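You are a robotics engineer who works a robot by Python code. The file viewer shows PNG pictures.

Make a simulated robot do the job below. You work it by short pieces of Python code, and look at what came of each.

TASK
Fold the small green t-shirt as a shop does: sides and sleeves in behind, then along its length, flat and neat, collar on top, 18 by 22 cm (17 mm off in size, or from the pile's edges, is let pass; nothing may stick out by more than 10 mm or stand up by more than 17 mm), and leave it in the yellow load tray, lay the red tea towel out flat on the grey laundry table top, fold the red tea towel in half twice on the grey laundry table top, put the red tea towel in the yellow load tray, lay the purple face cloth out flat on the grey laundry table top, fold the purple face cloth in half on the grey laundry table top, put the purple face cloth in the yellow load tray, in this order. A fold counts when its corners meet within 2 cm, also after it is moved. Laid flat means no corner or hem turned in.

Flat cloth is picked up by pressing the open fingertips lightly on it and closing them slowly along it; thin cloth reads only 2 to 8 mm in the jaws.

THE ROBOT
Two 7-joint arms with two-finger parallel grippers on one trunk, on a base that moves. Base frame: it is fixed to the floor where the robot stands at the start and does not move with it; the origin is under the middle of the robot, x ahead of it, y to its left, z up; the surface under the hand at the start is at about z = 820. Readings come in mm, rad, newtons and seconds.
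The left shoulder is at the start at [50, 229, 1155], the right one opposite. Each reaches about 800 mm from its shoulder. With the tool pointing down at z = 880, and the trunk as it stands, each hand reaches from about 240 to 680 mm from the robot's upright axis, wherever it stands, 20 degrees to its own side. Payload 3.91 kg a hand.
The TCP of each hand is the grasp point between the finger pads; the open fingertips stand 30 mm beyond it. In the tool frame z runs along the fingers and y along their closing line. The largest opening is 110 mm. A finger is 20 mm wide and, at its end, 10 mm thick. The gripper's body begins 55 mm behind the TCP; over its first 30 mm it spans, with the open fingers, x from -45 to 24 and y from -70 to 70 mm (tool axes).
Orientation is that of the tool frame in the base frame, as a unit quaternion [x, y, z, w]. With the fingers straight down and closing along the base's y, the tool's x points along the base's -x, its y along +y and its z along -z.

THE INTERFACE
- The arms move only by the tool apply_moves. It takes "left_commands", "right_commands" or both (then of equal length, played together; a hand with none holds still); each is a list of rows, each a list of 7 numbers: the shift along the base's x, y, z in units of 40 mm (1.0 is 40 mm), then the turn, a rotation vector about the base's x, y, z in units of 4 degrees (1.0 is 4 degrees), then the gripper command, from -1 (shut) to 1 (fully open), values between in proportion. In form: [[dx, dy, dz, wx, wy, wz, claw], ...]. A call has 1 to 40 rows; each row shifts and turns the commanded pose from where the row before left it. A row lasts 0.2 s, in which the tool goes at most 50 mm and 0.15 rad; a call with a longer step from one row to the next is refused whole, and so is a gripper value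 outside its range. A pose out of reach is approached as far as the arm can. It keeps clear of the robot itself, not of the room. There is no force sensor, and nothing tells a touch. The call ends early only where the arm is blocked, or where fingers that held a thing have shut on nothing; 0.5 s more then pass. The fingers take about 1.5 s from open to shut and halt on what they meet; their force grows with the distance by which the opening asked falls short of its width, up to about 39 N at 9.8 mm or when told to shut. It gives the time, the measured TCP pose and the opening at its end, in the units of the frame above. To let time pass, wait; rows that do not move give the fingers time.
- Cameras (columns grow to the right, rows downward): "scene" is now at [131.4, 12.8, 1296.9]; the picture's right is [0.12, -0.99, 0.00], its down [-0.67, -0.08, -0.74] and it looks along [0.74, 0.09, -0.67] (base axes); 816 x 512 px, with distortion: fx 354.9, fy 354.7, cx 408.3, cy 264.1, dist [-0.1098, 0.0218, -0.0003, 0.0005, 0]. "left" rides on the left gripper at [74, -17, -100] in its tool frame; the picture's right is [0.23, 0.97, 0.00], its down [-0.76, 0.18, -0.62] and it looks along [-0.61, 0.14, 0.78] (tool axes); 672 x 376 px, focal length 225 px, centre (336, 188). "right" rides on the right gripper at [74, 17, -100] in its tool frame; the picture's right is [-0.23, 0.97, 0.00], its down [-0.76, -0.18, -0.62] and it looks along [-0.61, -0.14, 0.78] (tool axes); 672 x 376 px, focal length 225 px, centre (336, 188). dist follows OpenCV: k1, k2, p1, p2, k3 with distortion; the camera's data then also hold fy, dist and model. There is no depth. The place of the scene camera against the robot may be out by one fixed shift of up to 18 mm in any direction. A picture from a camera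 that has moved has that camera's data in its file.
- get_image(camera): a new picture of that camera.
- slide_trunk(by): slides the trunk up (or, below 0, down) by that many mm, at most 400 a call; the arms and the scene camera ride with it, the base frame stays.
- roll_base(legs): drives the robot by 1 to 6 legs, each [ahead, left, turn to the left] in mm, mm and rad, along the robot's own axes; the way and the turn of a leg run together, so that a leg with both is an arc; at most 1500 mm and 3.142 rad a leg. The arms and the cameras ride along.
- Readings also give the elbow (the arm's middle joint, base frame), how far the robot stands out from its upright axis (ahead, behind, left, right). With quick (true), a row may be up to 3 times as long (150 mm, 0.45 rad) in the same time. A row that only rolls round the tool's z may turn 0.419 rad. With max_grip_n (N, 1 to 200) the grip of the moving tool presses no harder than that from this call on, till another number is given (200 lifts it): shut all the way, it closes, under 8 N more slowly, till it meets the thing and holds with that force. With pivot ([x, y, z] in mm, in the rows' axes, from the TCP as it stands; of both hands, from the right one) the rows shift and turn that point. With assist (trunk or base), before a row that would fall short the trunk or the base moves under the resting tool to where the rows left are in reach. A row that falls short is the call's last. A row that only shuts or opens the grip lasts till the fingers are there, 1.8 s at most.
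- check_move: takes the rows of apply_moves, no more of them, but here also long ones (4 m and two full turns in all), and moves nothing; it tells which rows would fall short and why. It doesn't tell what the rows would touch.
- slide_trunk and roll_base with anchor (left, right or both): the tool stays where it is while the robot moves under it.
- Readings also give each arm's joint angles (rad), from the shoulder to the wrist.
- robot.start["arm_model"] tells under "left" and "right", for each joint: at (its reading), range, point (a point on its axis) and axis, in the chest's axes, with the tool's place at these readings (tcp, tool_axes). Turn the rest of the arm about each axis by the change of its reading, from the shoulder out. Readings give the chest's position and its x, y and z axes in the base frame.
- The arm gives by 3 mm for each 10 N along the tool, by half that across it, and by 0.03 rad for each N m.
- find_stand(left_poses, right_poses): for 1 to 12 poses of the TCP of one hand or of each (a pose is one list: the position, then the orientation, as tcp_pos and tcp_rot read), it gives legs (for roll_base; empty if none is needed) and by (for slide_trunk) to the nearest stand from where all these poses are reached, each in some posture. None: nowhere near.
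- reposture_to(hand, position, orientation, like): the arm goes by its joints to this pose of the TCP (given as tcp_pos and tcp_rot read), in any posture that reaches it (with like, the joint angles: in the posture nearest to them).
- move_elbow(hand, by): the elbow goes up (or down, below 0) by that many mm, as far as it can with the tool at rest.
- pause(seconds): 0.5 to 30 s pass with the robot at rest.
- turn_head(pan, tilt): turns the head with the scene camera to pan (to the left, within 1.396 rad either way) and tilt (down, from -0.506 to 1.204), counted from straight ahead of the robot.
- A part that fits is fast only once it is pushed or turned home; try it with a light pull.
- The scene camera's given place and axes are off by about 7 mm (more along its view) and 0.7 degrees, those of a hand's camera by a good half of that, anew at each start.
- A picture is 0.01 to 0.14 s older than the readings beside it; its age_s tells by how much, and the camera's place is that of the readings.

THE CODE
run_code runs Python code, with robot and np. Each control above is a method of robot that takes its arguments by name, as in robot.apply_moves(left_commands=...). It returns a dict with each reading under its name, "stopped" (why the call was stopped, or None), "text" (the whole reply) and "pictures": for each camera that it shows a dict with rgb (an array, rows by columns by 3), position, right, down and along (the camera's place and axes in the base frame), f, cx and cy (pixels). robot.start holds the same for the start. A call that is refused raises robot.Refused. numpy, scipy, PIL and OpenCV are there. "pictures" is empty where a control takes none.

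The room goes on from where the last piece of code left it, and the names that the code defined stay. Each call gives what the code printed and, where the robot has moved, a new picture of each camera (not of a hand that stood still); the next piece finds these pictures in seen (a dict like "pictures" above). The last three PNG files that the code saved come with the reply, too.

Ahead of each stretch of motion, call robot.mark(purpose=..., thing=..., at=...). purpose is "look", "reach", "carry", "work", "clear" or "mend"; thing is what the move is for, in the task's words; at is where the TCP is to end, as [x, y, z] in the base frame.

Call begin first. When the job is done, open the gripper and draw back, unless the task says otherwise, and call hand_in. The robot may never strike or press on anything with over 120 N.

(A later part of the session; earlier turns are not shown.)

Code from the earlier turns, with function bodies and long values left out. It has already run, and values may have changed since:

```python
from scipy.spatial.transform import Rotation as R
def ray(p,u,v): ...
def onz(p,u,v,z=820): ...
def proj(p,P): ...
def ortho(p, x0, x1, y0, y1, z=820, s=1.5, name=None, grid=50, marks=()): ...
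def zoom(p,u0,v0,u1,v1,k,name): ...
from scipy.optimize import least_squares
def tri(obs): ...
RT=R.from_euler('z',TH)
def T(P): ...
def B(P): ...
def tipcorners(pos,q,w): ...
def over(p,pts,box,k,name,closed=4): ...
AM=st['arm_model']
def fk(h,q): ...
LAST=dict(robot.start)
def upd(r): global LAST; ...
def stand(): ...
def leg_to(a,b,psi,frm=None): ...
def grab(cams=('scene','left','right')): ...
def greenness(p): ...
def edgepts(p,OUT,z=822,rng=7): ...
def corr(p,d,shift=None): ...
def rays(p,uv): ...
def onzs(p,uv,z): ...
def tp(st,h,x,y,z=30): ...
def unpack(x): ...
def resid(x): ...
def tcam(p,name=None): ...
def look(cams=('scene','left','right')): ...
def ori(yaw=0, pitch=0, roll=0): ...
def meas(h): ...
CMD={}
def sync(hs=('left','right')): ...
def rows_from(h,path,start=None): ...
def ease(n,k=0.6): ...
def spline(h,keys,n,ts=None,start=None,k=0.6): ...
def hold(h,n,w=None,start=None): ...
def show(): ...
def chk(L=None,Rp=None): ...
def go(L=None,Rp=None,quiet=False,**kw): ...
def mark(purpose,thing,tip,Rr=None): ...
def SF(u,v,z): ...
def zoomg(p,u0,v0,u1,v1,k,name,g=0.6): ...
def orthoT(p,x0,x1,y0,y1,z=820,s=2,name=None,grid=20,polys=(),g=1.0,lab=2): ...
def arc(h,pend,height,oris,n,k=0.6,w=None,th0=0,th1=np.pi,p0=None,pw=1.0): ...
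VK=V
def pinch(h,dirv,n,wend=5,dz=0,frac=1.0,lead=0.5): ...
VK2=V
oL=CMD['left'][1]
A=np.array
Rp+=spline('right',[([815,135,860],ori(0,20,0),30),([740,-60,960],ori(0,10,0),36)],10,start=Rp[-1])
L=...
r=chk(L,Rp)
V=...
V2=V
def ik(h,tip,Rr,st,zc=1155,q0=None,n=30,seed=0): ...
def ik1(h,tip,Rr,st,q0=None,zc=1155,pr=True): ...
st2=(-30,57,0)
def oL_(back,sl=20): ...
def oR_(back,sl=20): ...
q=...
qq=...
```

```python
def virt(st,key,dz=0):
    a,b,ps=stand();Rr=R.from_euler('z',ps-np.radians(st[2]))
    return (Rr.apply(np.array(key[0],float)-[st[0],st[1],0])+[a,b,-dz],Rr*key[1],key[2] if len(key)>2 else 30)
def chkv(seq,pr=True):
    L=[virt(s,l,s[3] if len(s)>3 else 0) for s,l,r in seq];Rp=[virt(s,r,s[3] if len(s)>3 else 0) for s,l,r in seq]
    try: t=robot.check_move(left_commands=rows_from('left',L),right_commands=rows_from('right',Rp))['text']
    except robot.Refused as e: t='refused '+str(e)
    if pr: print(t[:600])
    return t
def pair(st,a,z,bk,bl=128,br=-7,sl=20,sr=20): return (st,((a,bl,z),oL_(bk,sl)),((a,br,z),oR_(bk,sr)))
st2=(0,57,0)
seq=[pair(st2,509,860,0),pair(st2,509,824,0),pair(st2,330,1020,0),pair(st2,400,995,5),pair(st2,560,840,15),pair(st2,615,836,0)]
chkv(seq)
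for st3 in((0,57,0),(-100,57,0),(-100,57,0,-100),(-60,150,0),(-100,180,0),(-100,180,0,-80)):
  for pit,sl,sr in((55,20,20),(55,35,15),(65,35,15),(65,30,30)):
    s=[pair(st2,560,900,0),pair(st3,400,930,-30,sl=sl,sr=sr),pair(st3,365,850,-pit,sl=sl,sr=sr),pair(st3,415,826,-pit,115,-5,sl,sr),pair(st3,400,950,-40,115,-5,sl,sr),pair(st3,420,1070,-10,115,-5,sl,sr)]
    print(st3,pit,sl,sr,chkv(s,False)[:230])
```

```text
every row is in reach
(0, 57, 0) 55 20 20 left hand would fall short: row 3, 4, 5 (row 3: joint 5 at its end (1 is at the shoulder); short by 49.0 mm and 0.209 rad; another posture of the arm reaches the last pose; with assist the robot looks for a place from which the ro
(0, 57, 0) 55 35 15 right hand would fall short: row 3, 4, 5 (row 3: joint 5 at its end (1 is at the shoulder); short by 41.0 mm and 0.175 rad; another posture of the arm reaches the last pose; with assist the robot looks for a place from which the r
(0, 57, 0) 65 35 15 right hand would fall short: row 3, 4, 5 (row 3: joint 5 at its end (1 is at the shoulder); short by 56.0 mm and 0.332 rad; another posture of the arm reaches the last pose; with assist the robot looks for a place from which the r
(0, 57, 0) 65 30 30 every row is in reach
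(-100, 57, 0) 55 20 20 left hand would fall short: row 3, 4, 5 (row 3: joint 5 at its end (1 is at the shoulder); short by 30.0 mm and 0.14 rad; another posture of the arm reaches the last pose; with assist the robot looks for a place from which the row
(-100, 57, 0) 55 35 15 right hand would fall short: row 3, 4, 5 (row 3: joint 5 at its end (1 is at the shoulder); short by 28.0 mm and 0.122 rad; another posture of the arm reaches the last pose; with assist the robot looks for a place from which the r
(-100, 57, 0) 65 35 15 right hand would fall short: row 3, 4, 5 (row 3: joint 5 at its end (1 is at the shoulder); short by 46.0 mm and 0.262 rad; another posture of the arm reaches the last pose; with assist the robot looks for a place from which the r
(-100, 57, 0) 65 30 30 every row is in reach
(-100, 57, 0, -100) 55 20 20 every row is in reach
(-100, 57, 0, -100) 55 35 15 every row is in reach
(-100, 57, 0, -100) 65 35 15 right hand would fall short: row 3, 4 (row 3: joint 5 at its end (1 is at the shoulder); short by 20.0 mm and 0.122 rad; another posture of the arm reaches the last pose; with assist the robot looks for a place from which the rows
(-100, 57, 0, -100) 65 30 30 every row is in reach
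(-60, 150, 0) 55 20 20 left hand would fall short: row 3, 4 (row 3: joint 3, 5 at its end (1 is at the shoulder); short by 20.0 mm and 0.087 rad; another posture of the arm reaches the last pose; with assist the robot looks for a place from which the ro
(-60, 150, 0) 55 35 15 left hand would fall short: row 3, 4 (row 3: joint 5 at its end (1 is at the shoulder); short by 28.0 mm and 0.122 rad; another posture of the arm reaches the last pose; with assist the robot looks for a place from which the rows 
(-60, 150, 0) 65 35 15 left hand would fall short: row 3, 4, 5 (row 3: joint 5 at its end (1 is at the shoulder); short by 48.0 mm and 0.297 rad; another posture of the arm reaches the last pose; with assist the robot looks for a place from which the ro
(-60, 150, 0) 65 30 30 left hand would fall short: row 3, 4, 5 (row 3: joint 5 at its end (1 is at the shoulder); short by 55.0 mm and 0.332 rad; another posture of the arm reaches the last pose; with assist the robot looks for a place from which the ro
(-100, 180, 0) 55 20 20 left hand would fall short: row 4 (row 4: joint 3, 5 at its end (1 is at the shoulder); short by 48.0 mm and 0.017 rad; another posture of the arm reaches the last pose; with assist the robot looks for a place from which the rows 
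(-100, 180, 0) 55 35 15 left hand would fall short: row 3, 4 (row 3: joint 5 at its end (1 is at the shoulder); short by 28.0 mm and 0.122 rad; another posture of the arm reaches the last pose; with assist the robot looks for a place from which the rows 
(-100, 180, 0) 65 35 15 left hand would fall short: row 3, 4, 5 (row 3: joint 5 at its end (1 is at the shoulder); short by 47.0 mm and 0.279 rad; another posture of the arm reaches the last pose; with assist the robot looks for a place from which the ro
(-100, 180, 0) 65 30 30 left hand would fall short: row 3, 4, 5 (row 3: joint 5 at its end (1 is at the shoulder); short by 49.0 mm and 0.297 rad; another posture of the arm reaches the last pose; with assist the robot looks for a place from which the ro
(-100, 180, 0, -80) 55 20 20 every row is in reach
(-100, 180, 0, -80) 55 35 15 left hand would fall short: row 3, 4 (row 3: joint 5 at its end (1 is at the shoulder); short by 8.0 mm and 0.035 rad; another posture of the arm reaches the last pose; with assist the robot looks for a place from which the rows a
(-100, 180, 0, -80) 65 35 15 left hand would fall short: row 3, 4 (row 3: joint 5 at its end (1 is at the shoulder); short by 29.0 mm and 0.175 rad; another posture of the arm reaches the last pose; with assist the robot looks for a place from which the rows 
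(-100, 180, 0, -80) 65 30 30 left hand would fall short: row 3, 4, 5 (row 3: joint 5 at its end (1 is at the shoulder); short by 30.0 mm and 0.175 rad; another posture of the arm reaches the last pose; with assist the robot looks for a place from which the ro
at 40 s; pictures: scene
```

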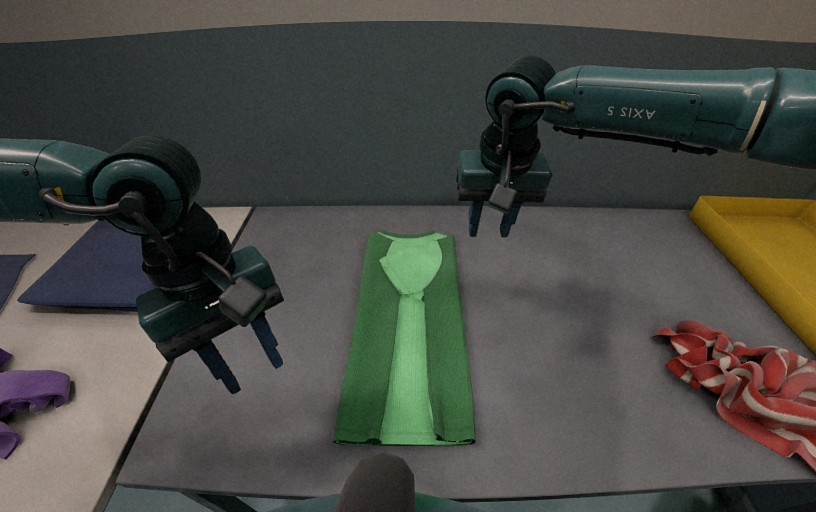

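```python
def drive(a,b,psi,via=None,**kw):
    legs=[];frm=None
    for w in (via or [])+[(a,b,psi)]:
        legs.append(leg_to(w[0],w[1],np.radians(w[2]),frm));frm=(w[0],w[1],np.radians(w[2]))
    def chest():
        M=np.array(LAST['chest axes']).T;U,_,Vt=np.linalg.svd(M);return T(LAST['chest position']),RT.inv()*R.from_matrix(U@Vt)
    r=upd(robot.roll_base(legs=legs,**kw));sync();show();return r
mark('reach','small green t-shirt',[509,128,826],oL_(0))
drive(0,57,0)
L=spline('left',[([480,140,900],ori(80,-20,0),38),([508,128,852],oL_(0),38)],12)
Rp=spline('right',[([520,-30,915],ori(-60,-10,0),38),([508,-7,852],oR_(0),38)],12+3)
L+=hold('left',3,start=L[-1])
r=chk(L,Rp)
if 'every row' in r['text']:
    go(L,Rp)
    V=look()
    orthoT(V['left'],420,620,-20,200,z=824,s=4,name='o1.png',lab=1,g=0.7);orthoT(V['right'],420,620,-80,140,z=824,s=4,name='o2.png',lab=1,g=0.7)
```

```text
left tip [308.9 220.2 950.6] err [0. 0. 0.] rot err 0.0 w 38.4 elbow [ 236.  520. 1232.] q [2.0, 0.91, -2.0, 2.27, -1.26, 1.27, -1.2]
right tip [544.7 -59.  960.5] err [0. 0. 0.] rot err 0.0 w 36.5 elbow [ 327. -296. 1217.] q [1.81, 0.48, -1.85, 1.51, -1.5, 1.33, -2.13]
t 42.0 stand [-1.174, 55.867, 0.004] chest z 1154.9
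every row is in reach
Traceback (most recent call last):
  File "code27", line 16, in <module>
    go(L,Rp)
    ~~^^^^^^
  File "code9", line 59, in go
    r=upd(robot.apply_moves(**kw))
          ~~~~~~~~~~~~~~~~~^^^^^^
Refused: row 6 steps farther than a row can; nothing moved
at 42 s; pictures: scene, right, left
```

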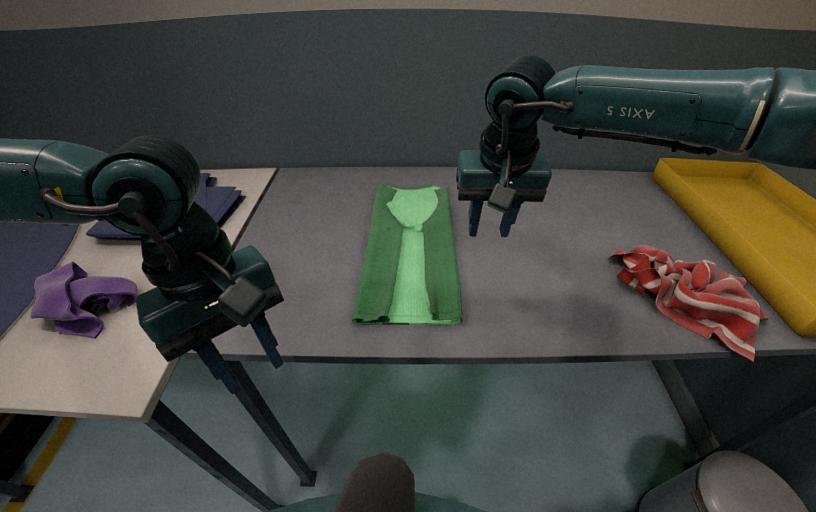

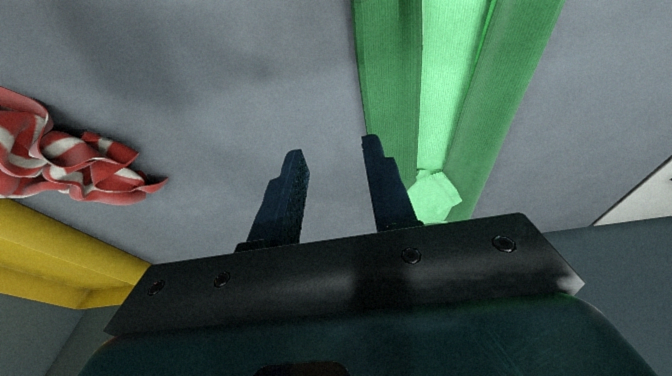

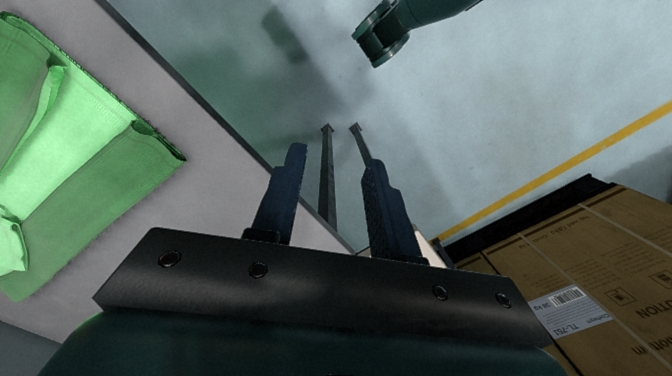

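```python
def okrows(h,path,start=None,vmax=47,wmax=0.143):
    r=np.array(rows_from(h,path,start));return np.linalg.norm(r[:,:3],axis=1).max()*40<=vmax and np.linalg.norm(r[:,3:6],axis=1).max()*np.radians(4)<=wmax
def auto(Lk=None,Rk=None,nmin=3,vmax=47,sL=None,sR=None,**kw):
    for n in range(nmin,120):
        L=spline('left',Lk,n,start=sL,**kw) if Lk else None;Rp=spline('right',Rk,n,start=sR,**kw) if Rk else None
        if (L is None or okrows('left',L,sL,vmax)) and (Rp is None or okrows('right',Rp,sR,vmax)): return L,Rp
def run(L,Rp,**kw):
    n=len(L or Rp)
    for i in range(0,n,40):
        l=L[i:i+40] if L else None;rr=Rp[i:i+40] if Rp else None
        r=chk(l,rr)
        if 'every row' not in r['text']: print('NOT RUN from row',i);return False
        r=go(l,rr,**kw)
        if r.get('stopped'): return False
    return True
L,Rp=auto([([480,140,900],ori(80,-20,0),38),([508,128,852],oL_(0),38)],[([520,-30,915],ori(-60,-10,0),38),([508,-7,852],oR_(0),38)],k=0.4)
print(len(L))
if run(L,Rp):
    V=look()
    orthoT(V['left'],420,620,-20,200,z=824,s=4,name='o1.png',lab=1,g=0.7);orthoT(V['right'],420,620,-80,140,z=824,s=4,name='o2.png',lab=1,g=0.7)
```

```text
16
every row is in reach
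left tip [507.6 128.2 851.9] err [-0.4  0.2 -0.1] rot err 0.2 w 38.4 elbow [ 327.  415. 1172.] q [1.66, 0.48, -2.02, 1.47, -1.18, 0.91, -0.76]
right tip [508.9  -7.4 851.9] err [ 0.9 -0.4 -0.1] rot err 0.1 w 36.5 elbow [ 327. -306. 1146.] q [1.56, 0.51, -1.86, 1.47, -1.32, 1.0, -0.71]
t 46.3 stand [-1.682, 55.822, 0.004] chest z 1155.4
at 46 s; pictures: scene, right, left, o1.png, o2.png
```

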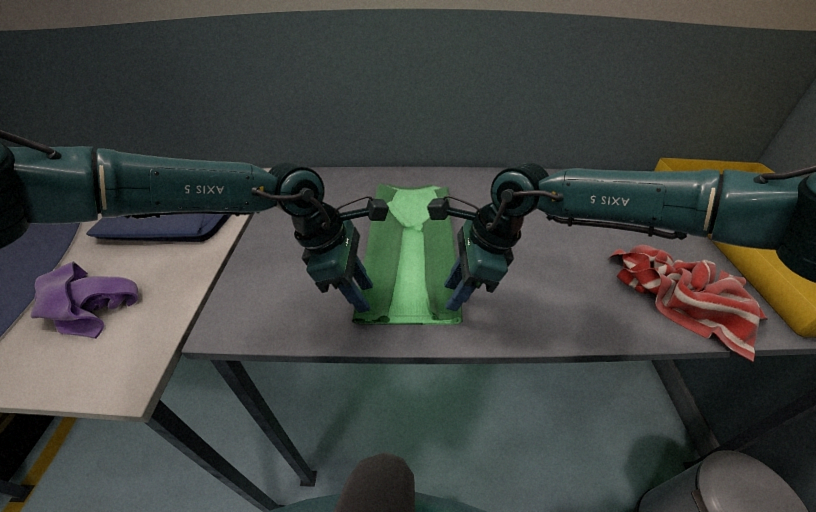

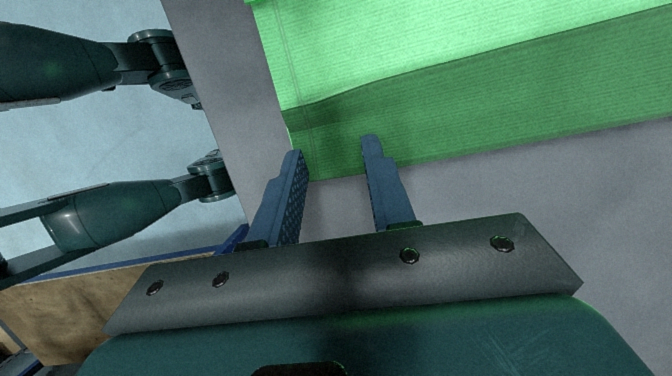

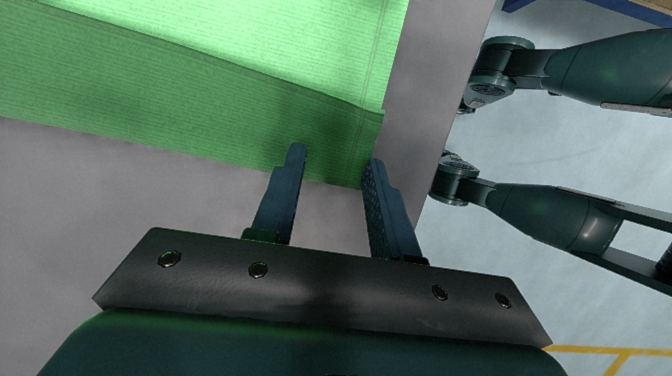

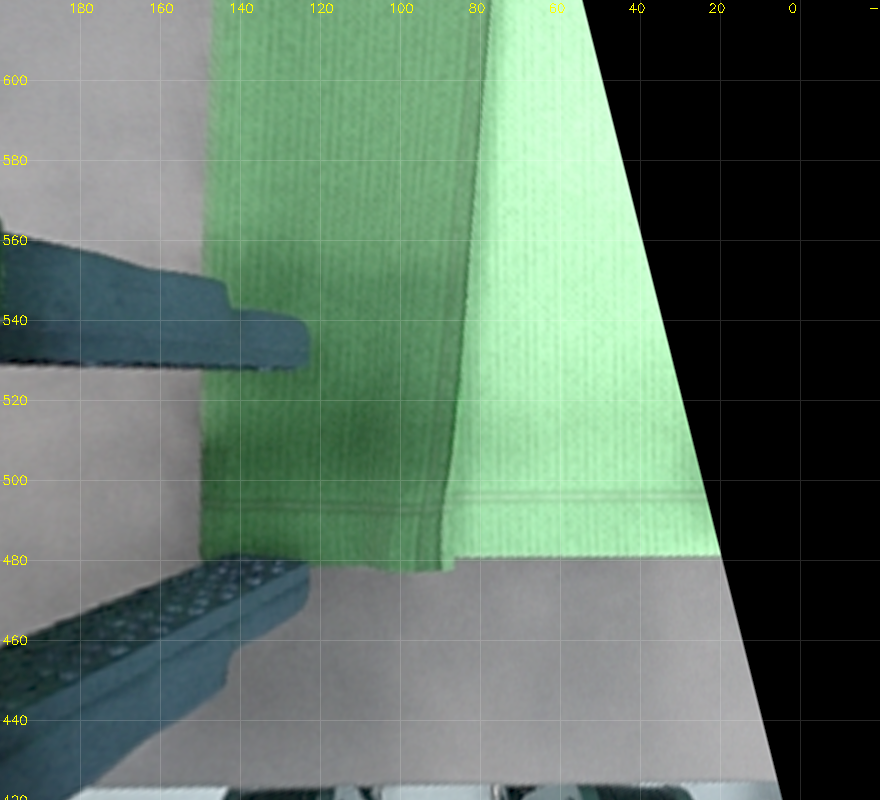

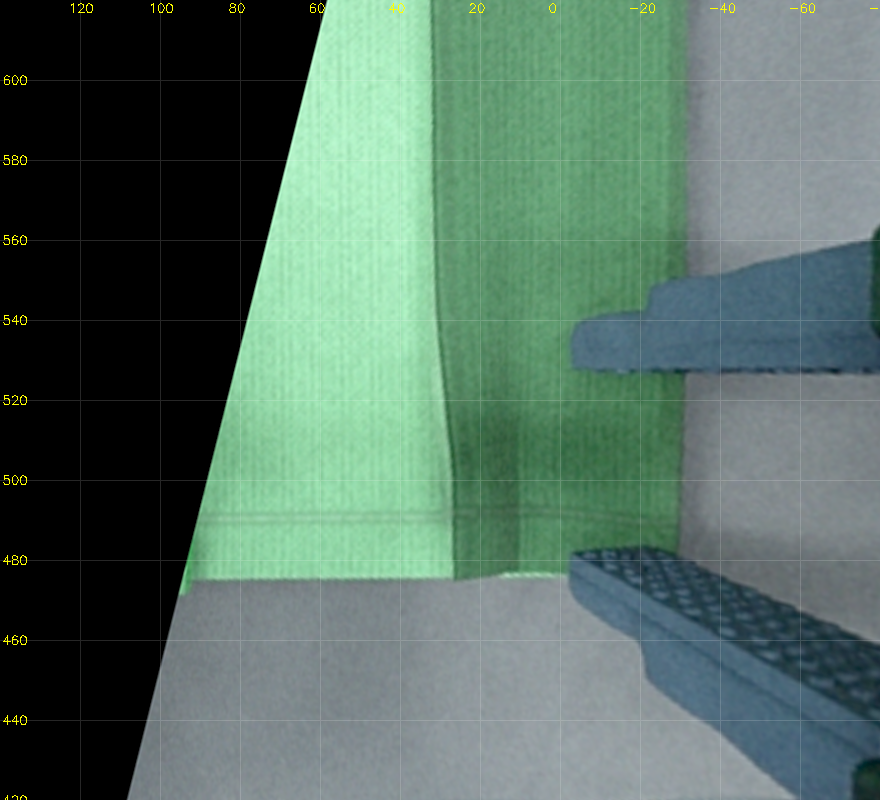

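```python
V3=V
L=spline('left',[([508.5,127,823.5],oL_(0,18),38)],5);Rp=spline('right',[([503,-7,823.5],oR_(0,18),38)],5)
run(L,Rp)
for uv in((245,226),(100,272),(0,300),(30,376),(120,335)): print(uv,[onz(V3['right'],*uv,z)[:2].round() for z in(0,150,400,700)])
for uv in((503,12),(540,0),(672,38)): print(uv,[onz(V3['left'],*uv,z)[:2].round() for z in(0,150,400,700)])
```

```text
every row is in reach
left tip [509.2 126.6 826.2] err [ 0.7 -0.4  2.7] rot err 0.4 w 37.4 elbow [ 334.  405. 1159.] q [1.62, 0.44, -2.04, 1.43, -1.22, 0.89, -0.76]
right tip [504.8  -7.1 827.6] err [ 1.8 -0.1  4.1] rot err 0.3 w 36.5 elbow [ 330. -299. 1137.] q [1.52, 0.49, -1.89, 1.46, -1.36, 0.97, -0.69]
t 47.9 stand [-1.682, 55.822, 0.004] chest z 1155.5
(245, 226) [array([-126., -419.]), array([ -27., -354.]), array([ 137., -244.]), array([ 335., -112.])]
(100, 272) [array([-1115.,  -555.]), array([-867., -469.]), array([-453., -325.]), array([  43., -152.])]
(0, 300) [array([-1972.,  -647.]), array([-1594.,  -547.]), array([-965., -380.]), array([-210., -180.])]
(30, 376) [array([-2295., -1363.]), array([-1868., -1155.]), array([-1158.,  -807.]), array([-305., -391.])]
(120, 335) [array([-1273., -1050.]), array([-1001.,  -889.]), array([-548., -621.]), array([  -4., -298.])]
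(503, 12) [array([-106., -407.]), array([ -11., -331.]), array([ 148., -204.]), array([338., -52.])]
(540, 0) [array([-234., -478.]), array([-120., -391.]), array([  71., -247.]), array([300., -73.])]
(672, 38) [array([-879., -504.]), array([-667., -413.]), array([-314., -262.]), array([110., -81.])]
at 48 s; pictures: scene, right, left
```

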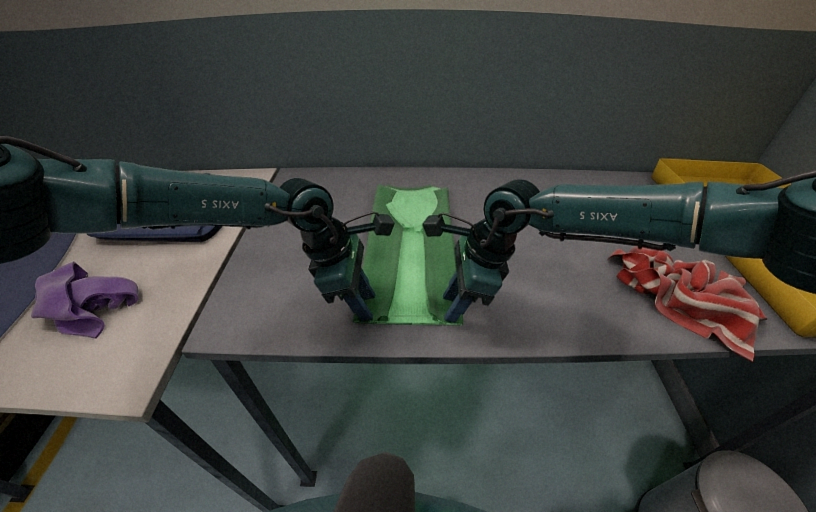

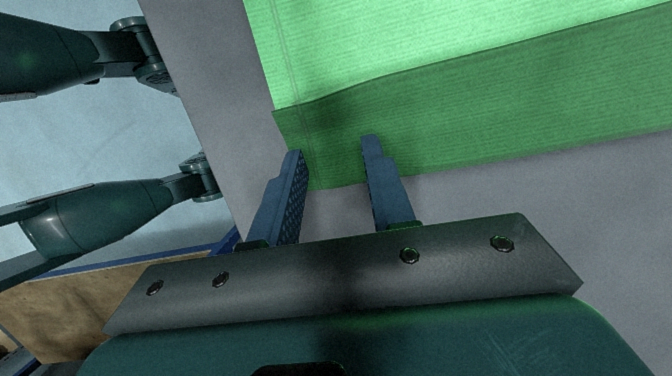

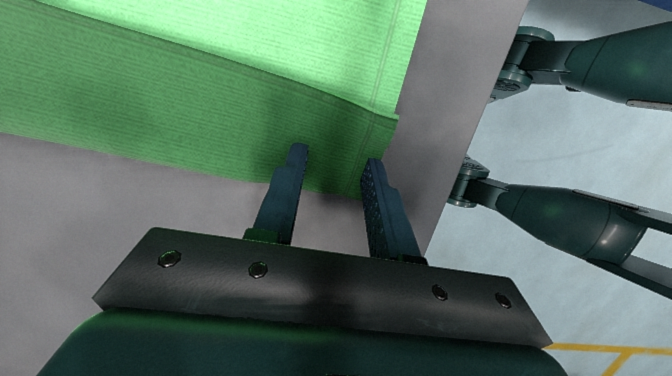

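```python
mark('work','small green t-shirt',[522,127,826],oL_(0,18))
go(pinch('left',[1,0,0],9,wend=9),pinch('right',[1,0,0],9,wend=9,dz=1.2))
V=look()
zoomg(V['left'],230,60,440,260,4,'z1.png',0.8);zoomg(V['right'],230,60,440,260,4,'z2.png',0.8)
```

```text
left tip [522.4 126.1 826.2] err [-0.6 -0.9  2.7] rot err 0.4 w 6.5 elbow [ 336.  398. 1155.] q [1.6, 0.42, -2.02, 1.36, -1.2, 0.91, -0.8]
right tip [517.6  -6.8 827.7] err [0.1 0.2 3. ] rot err 0.4 w 7.1 elbow [ 333. -292. 1133.] q [1.51, 0.46, -1.87, 1.39, -1.34, 0.99, -0.74]
t 49.8 stand [-1.682, 55.822, 0.004] chest z 1155.4
at 50 s; pictures: scene, right, left, z1.png, z2.png
```

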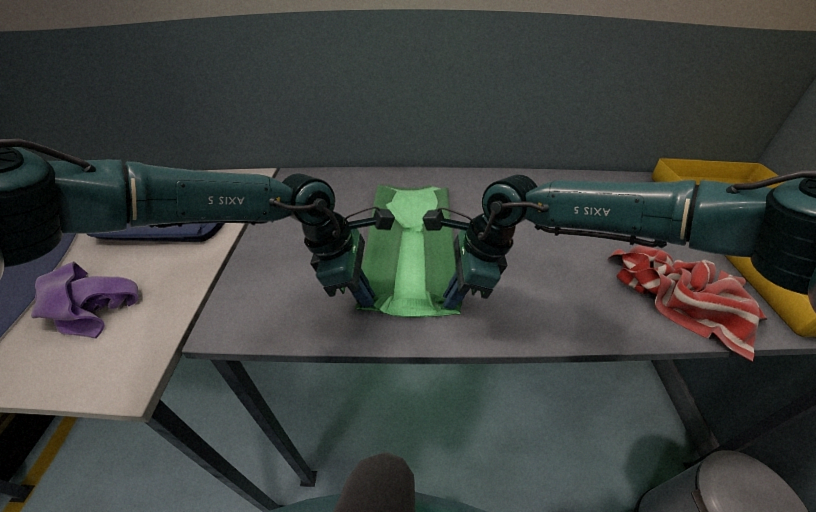

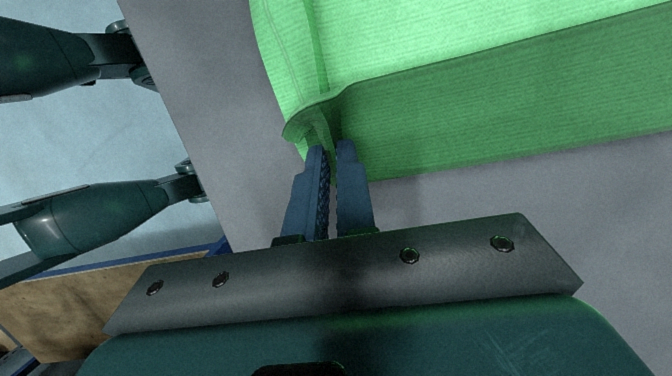

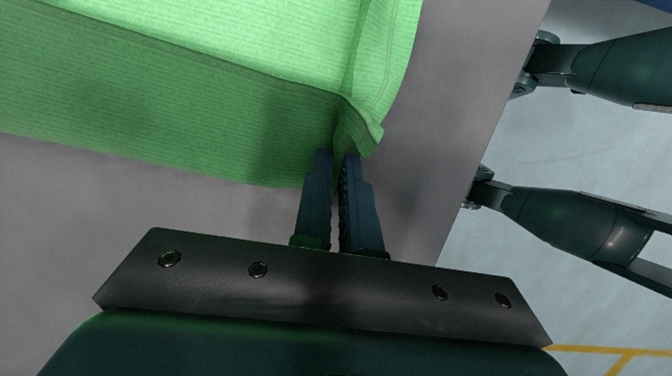

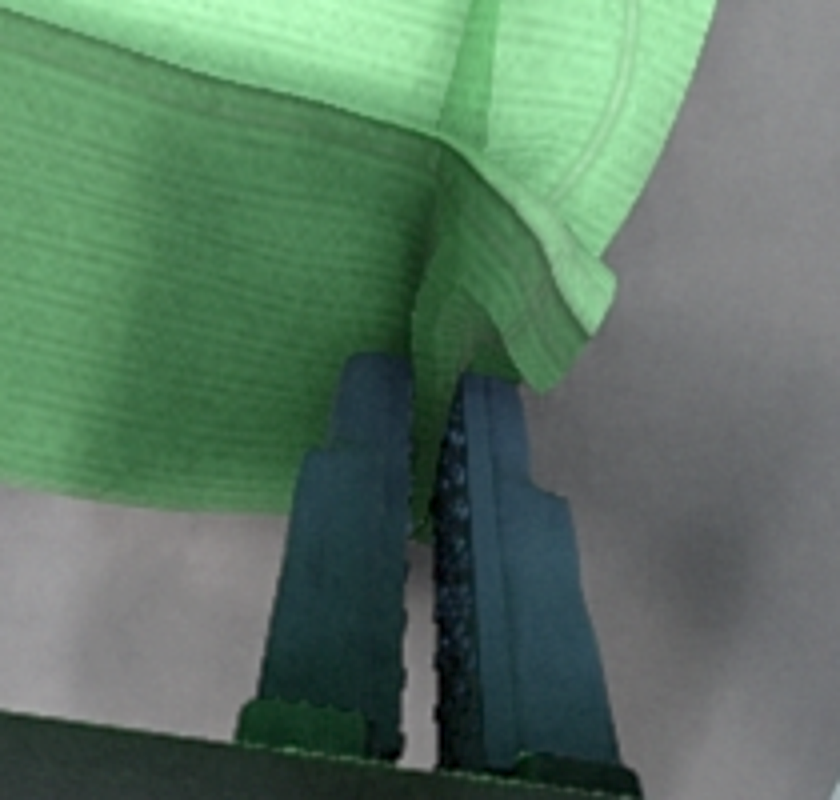

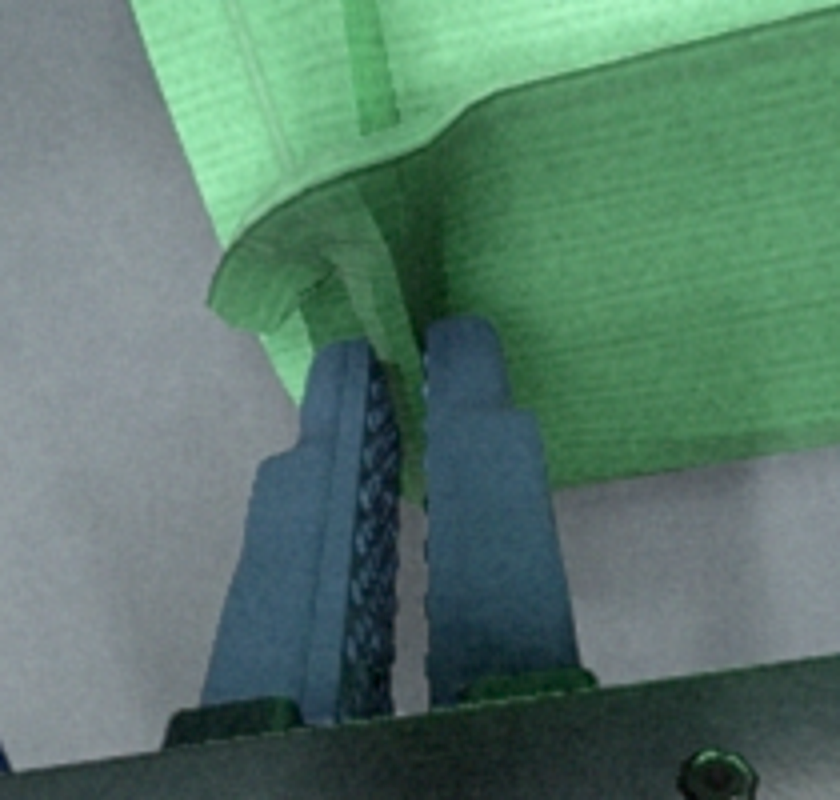

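```python
mark('work','small green t-shirt',[350,127,1000],oL_(-10,18))
kl=[([500,127,870],oL_(-6,18),0),([430,127,945],oL_(-12,18),0),([350,127,1000],oL_(-10,18),0)]
kr=[([495,-7,871],oR_(-6,18),0),([425,-7,946],oR_(-12,18),0),([345,-7,1001],oR_(-10,18),0)]
L,Rp=auto(kl,kr,nmin=15)
if run(L,Rp):
    V=look()
    orthoT(V['scene'],380,800,-160,280,z=822,s=2.4,name='o1.png')
    orthoT(V['left'],380,800,-160,280,z=822,s=2.4,name='o2.png')
    orthoT(V['right'],380,800,-160,280,z=822,s=2.4,name='o3.png')
```

```text
every row is in reach
left tip [350.  127.  999.9] err [-0.  -0.  -0.1] rot err 0.2 w 6.3 elbow [ 251.  476. 1291.] q [2.19, 0.71, -2.03, 2.3, -1.38, 0.93, -0.11]
right tip [ 346.3   -7.4 1000.9] err [ 1.3 -0.4 -0.1] rot err 0.3 w 6.9 elbow [ 267. -368. 1254.] q [2.01, 0.75, -1.83, 2.3, -1.45, 1.08, -0.05]
t 53.3 stand [-1.682, 55.822, 0.004] chest z 1155.4
at 54 s; pictures: scene, right, left, o1.png, o2.png, o3.png
```

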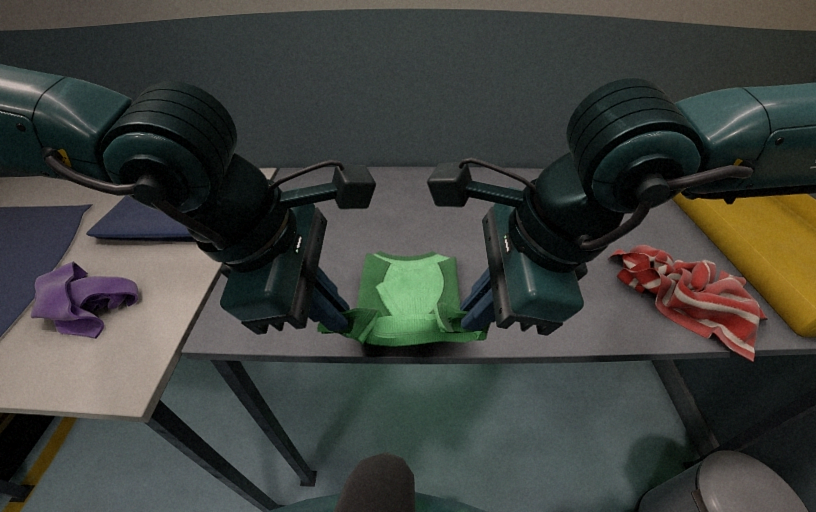

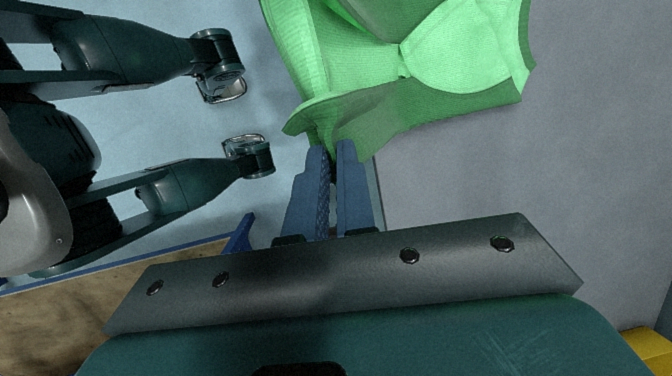

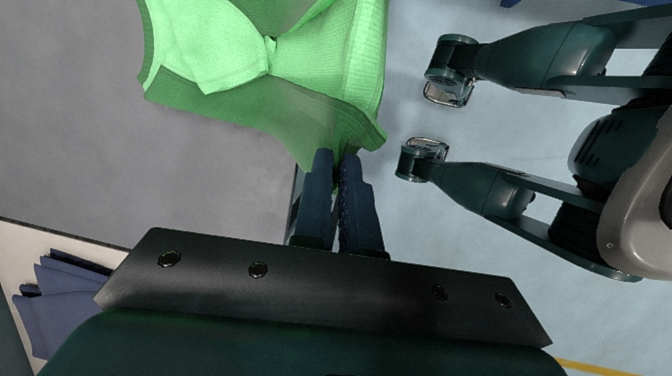

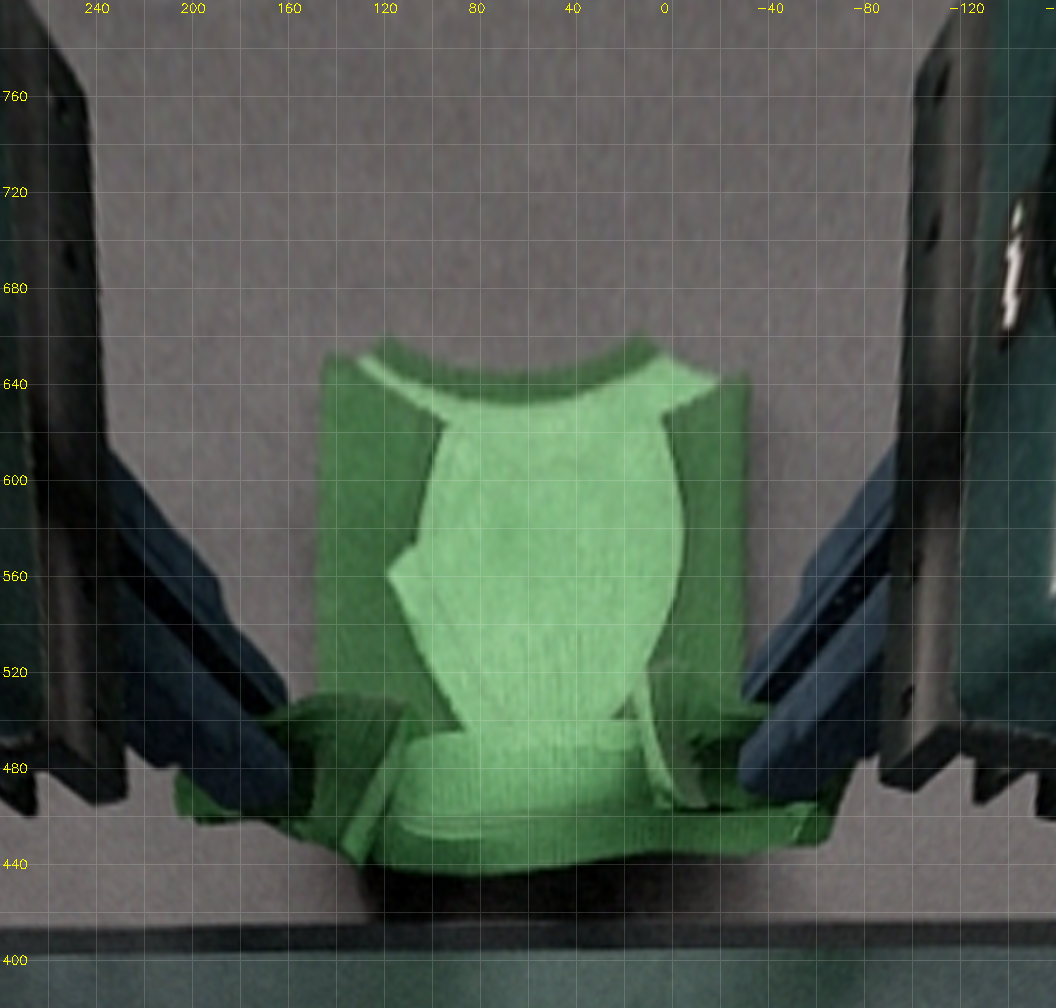

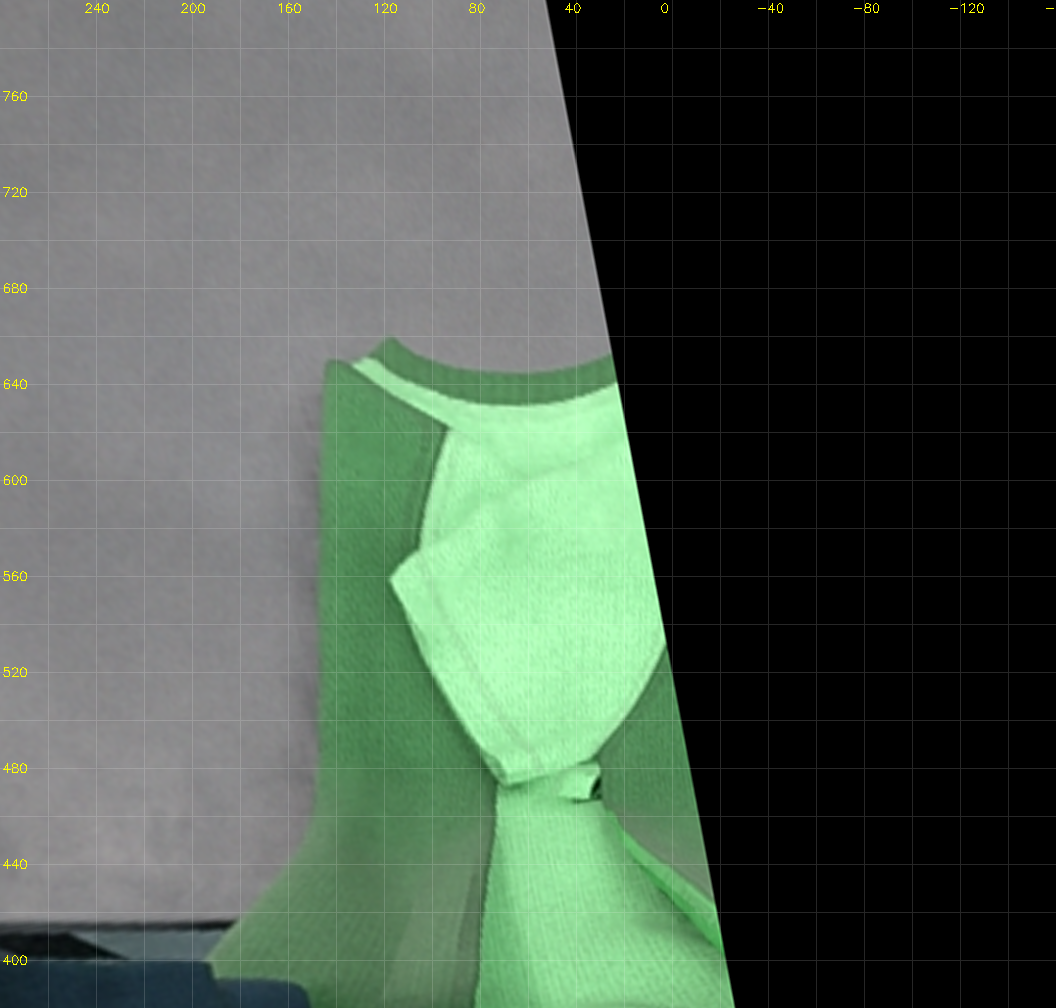

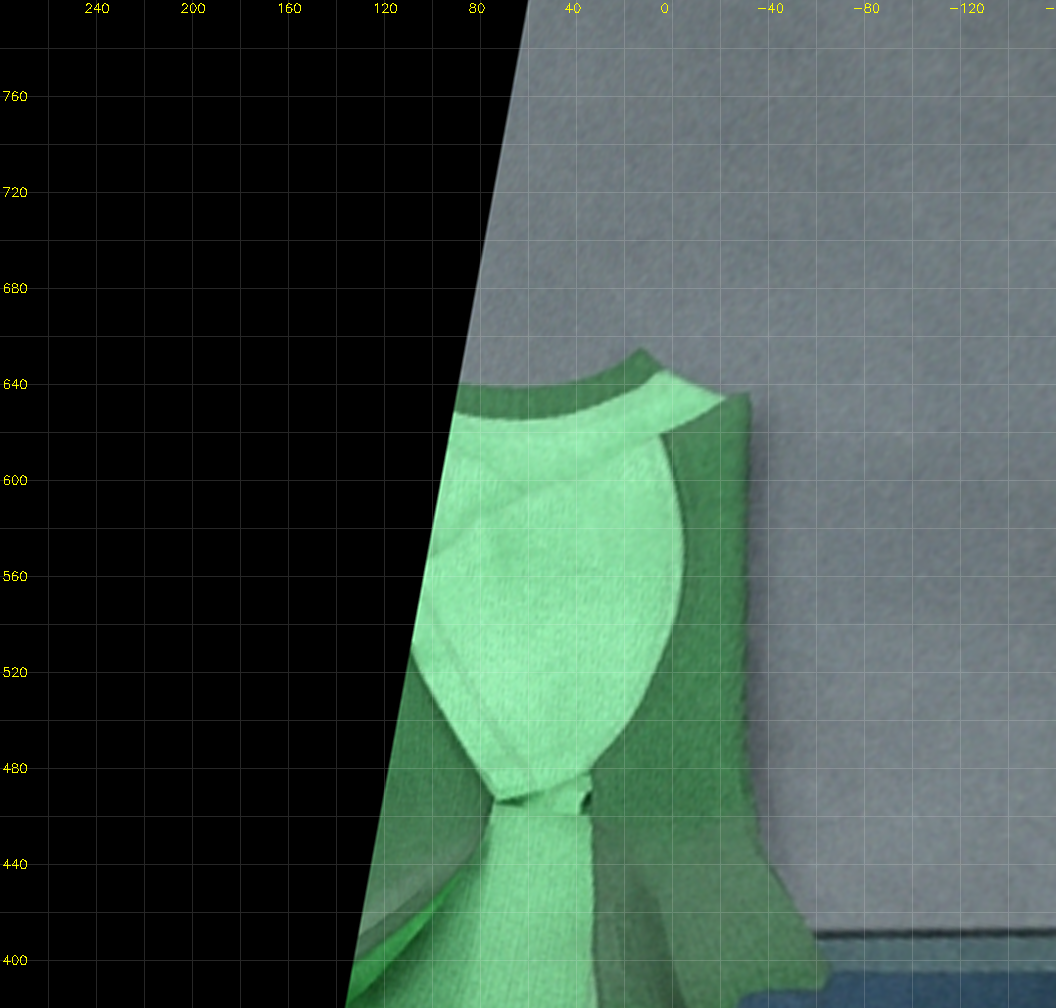

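```python
V4=V
L,Rp=auto([([305,127,1000],oL_(-3,18),0)],[([300,-7,1001],oR_(-3,18),0)],nmin=5)
if run(L,Rp):
    V=look()
    orthoT(V['left'],380,700,-60,180,z=822,s=3,name='o2.png',lab=1)
    orthoT(V['right'],380,700,-60,180,z=822,s=3,name='o3.png',lab=1)
```

```text
every row is in reach
left tip [ 305.   127.1 1000.1] err [0.  0.1 0.1] rot err 0.3 w 6.5 elbow [ 248.  482. 1288.] q [2.18, 0.74, -1.98, 2.36, -1.25, 0.96, -0.09]
right tip [ 301.1   -6.8 1000.3] err [ 1.1  0.2 -0.7] rot err 0.3 w 6.9 elbow [ 266. -373. 1251.] q [2.0, 0.77, -1.79, 2.37, -1.34, 1.1, -0.01]
t 55.2 stand [-1.682, 55.822, 0.004] chest z 1155.5
at 56 s; pictures: scene, right, left, o2.png, o3.png
```

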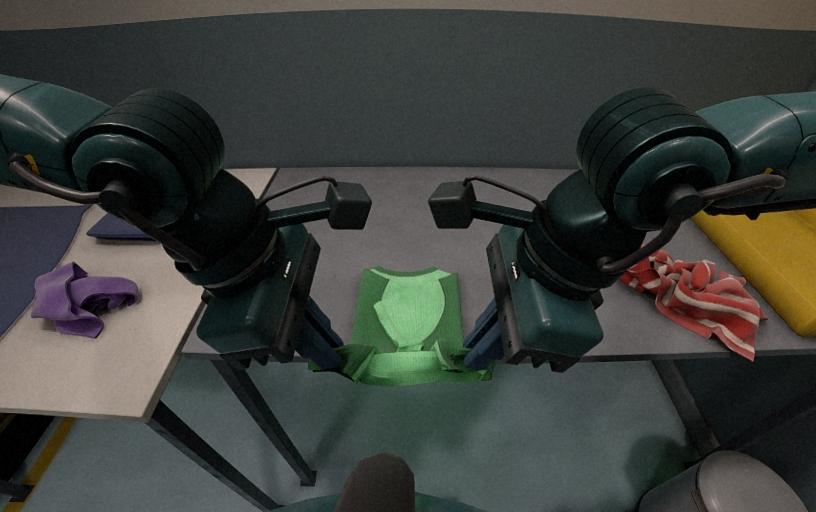

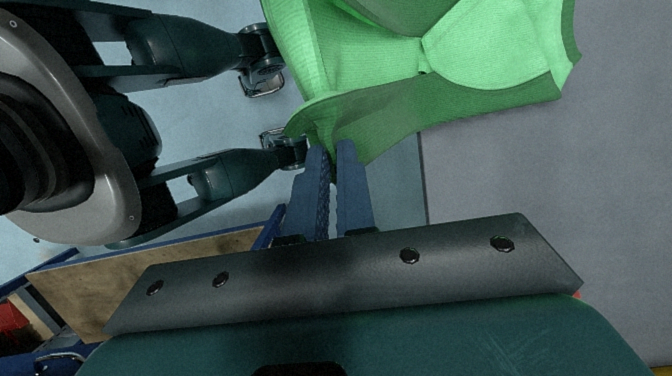

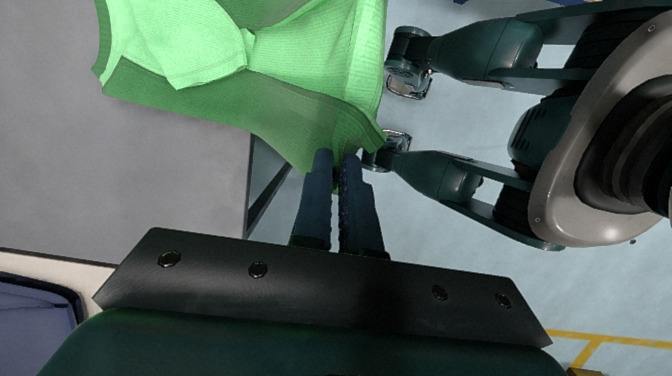

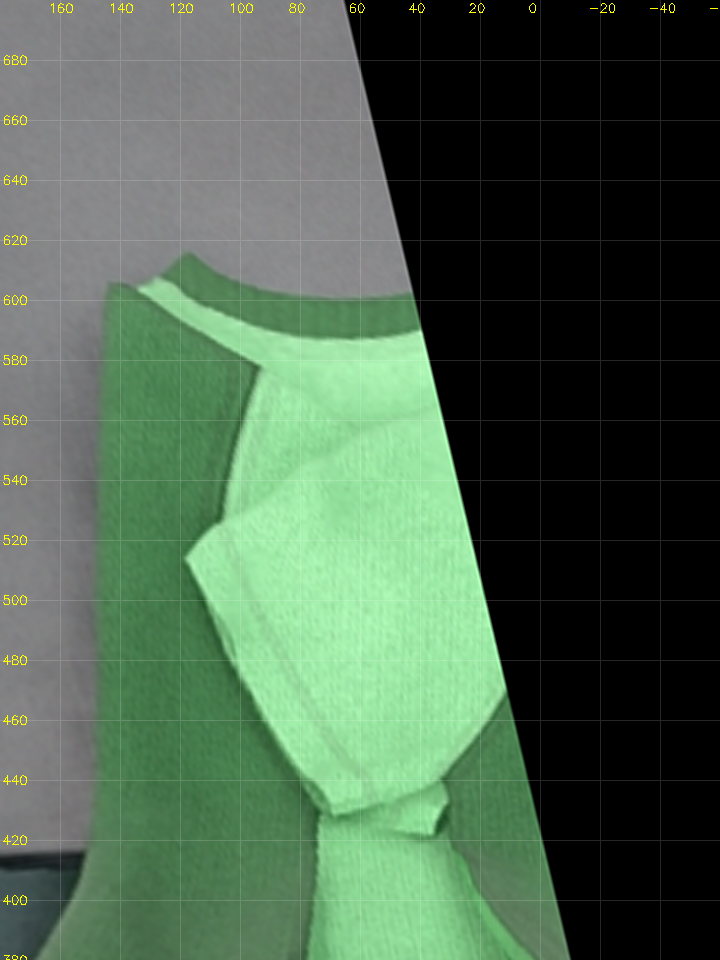

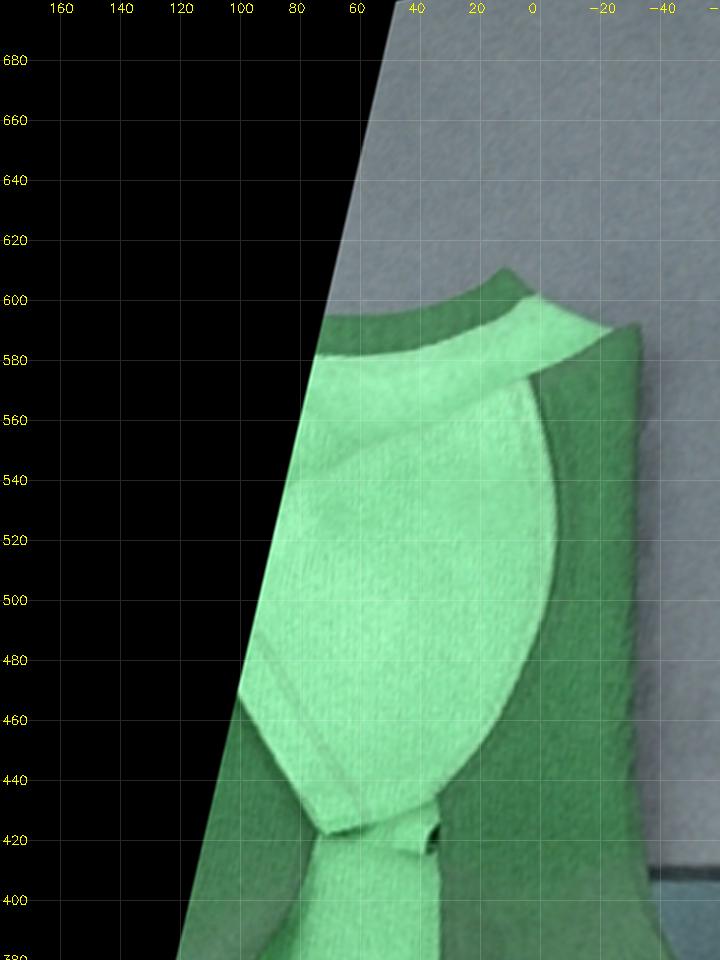

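```python
V5=V
mark('work','small green t-shirt',[556,124,840],oL_(18,18))
pts=[(390,998,3),(470,972,9),(532,910,15),(556,840,18)]
kl=[([a,127-3.5*min(1,(i+1)/3),z],oL_(bk,18),0) for i,(a,z,bk) in enumerate(pts)]
kr=[([a-6,-7-3.5*min(1,(i+1)/3),z+1],oR_(bk,18),0) for i,(a,z,bk) in enumerate(pts)]
L,Rp=auto(kl,kr,nmin=17)
if run(L,Rp):
    V=look()
    orthoT(V['scene'],360,700,-80,200,z=828,s=3,name='o1.png',lab=1)
    orthoT(V['left'],360,700,-60,180,z=824,s=3,name='o2.png',lab=1)
    orthoT(V['right'],360,700,-60,180,z=824,s=3,name='o3.png',lab=1)
```

```text
every row is in reach
left tip [556.8 123.2 840.3] err [ 0.8 -0.3  0.3] rot err 0.1 w 6.3 elbow [ 355.  304. 1118.] q [1.47, 0.11, -1.92, 0.6, -0.9, 1.44, -1.14]
right tip [550.8 -10.8 841.5] err [ 0.8 -0.3  0.5] rot err 0.2 w 6.7 elbow [ 353. -207. 1113.] q [1.45, 0.18, -1.8, 0.7, -1.03, 1.44, -1.08]
t 60.3 stand [-1.682, 55.822, 0.004] chest z 1155.0
at 62 s; pictures: scene, right, left, o1.png, o2.png, o3.png
```

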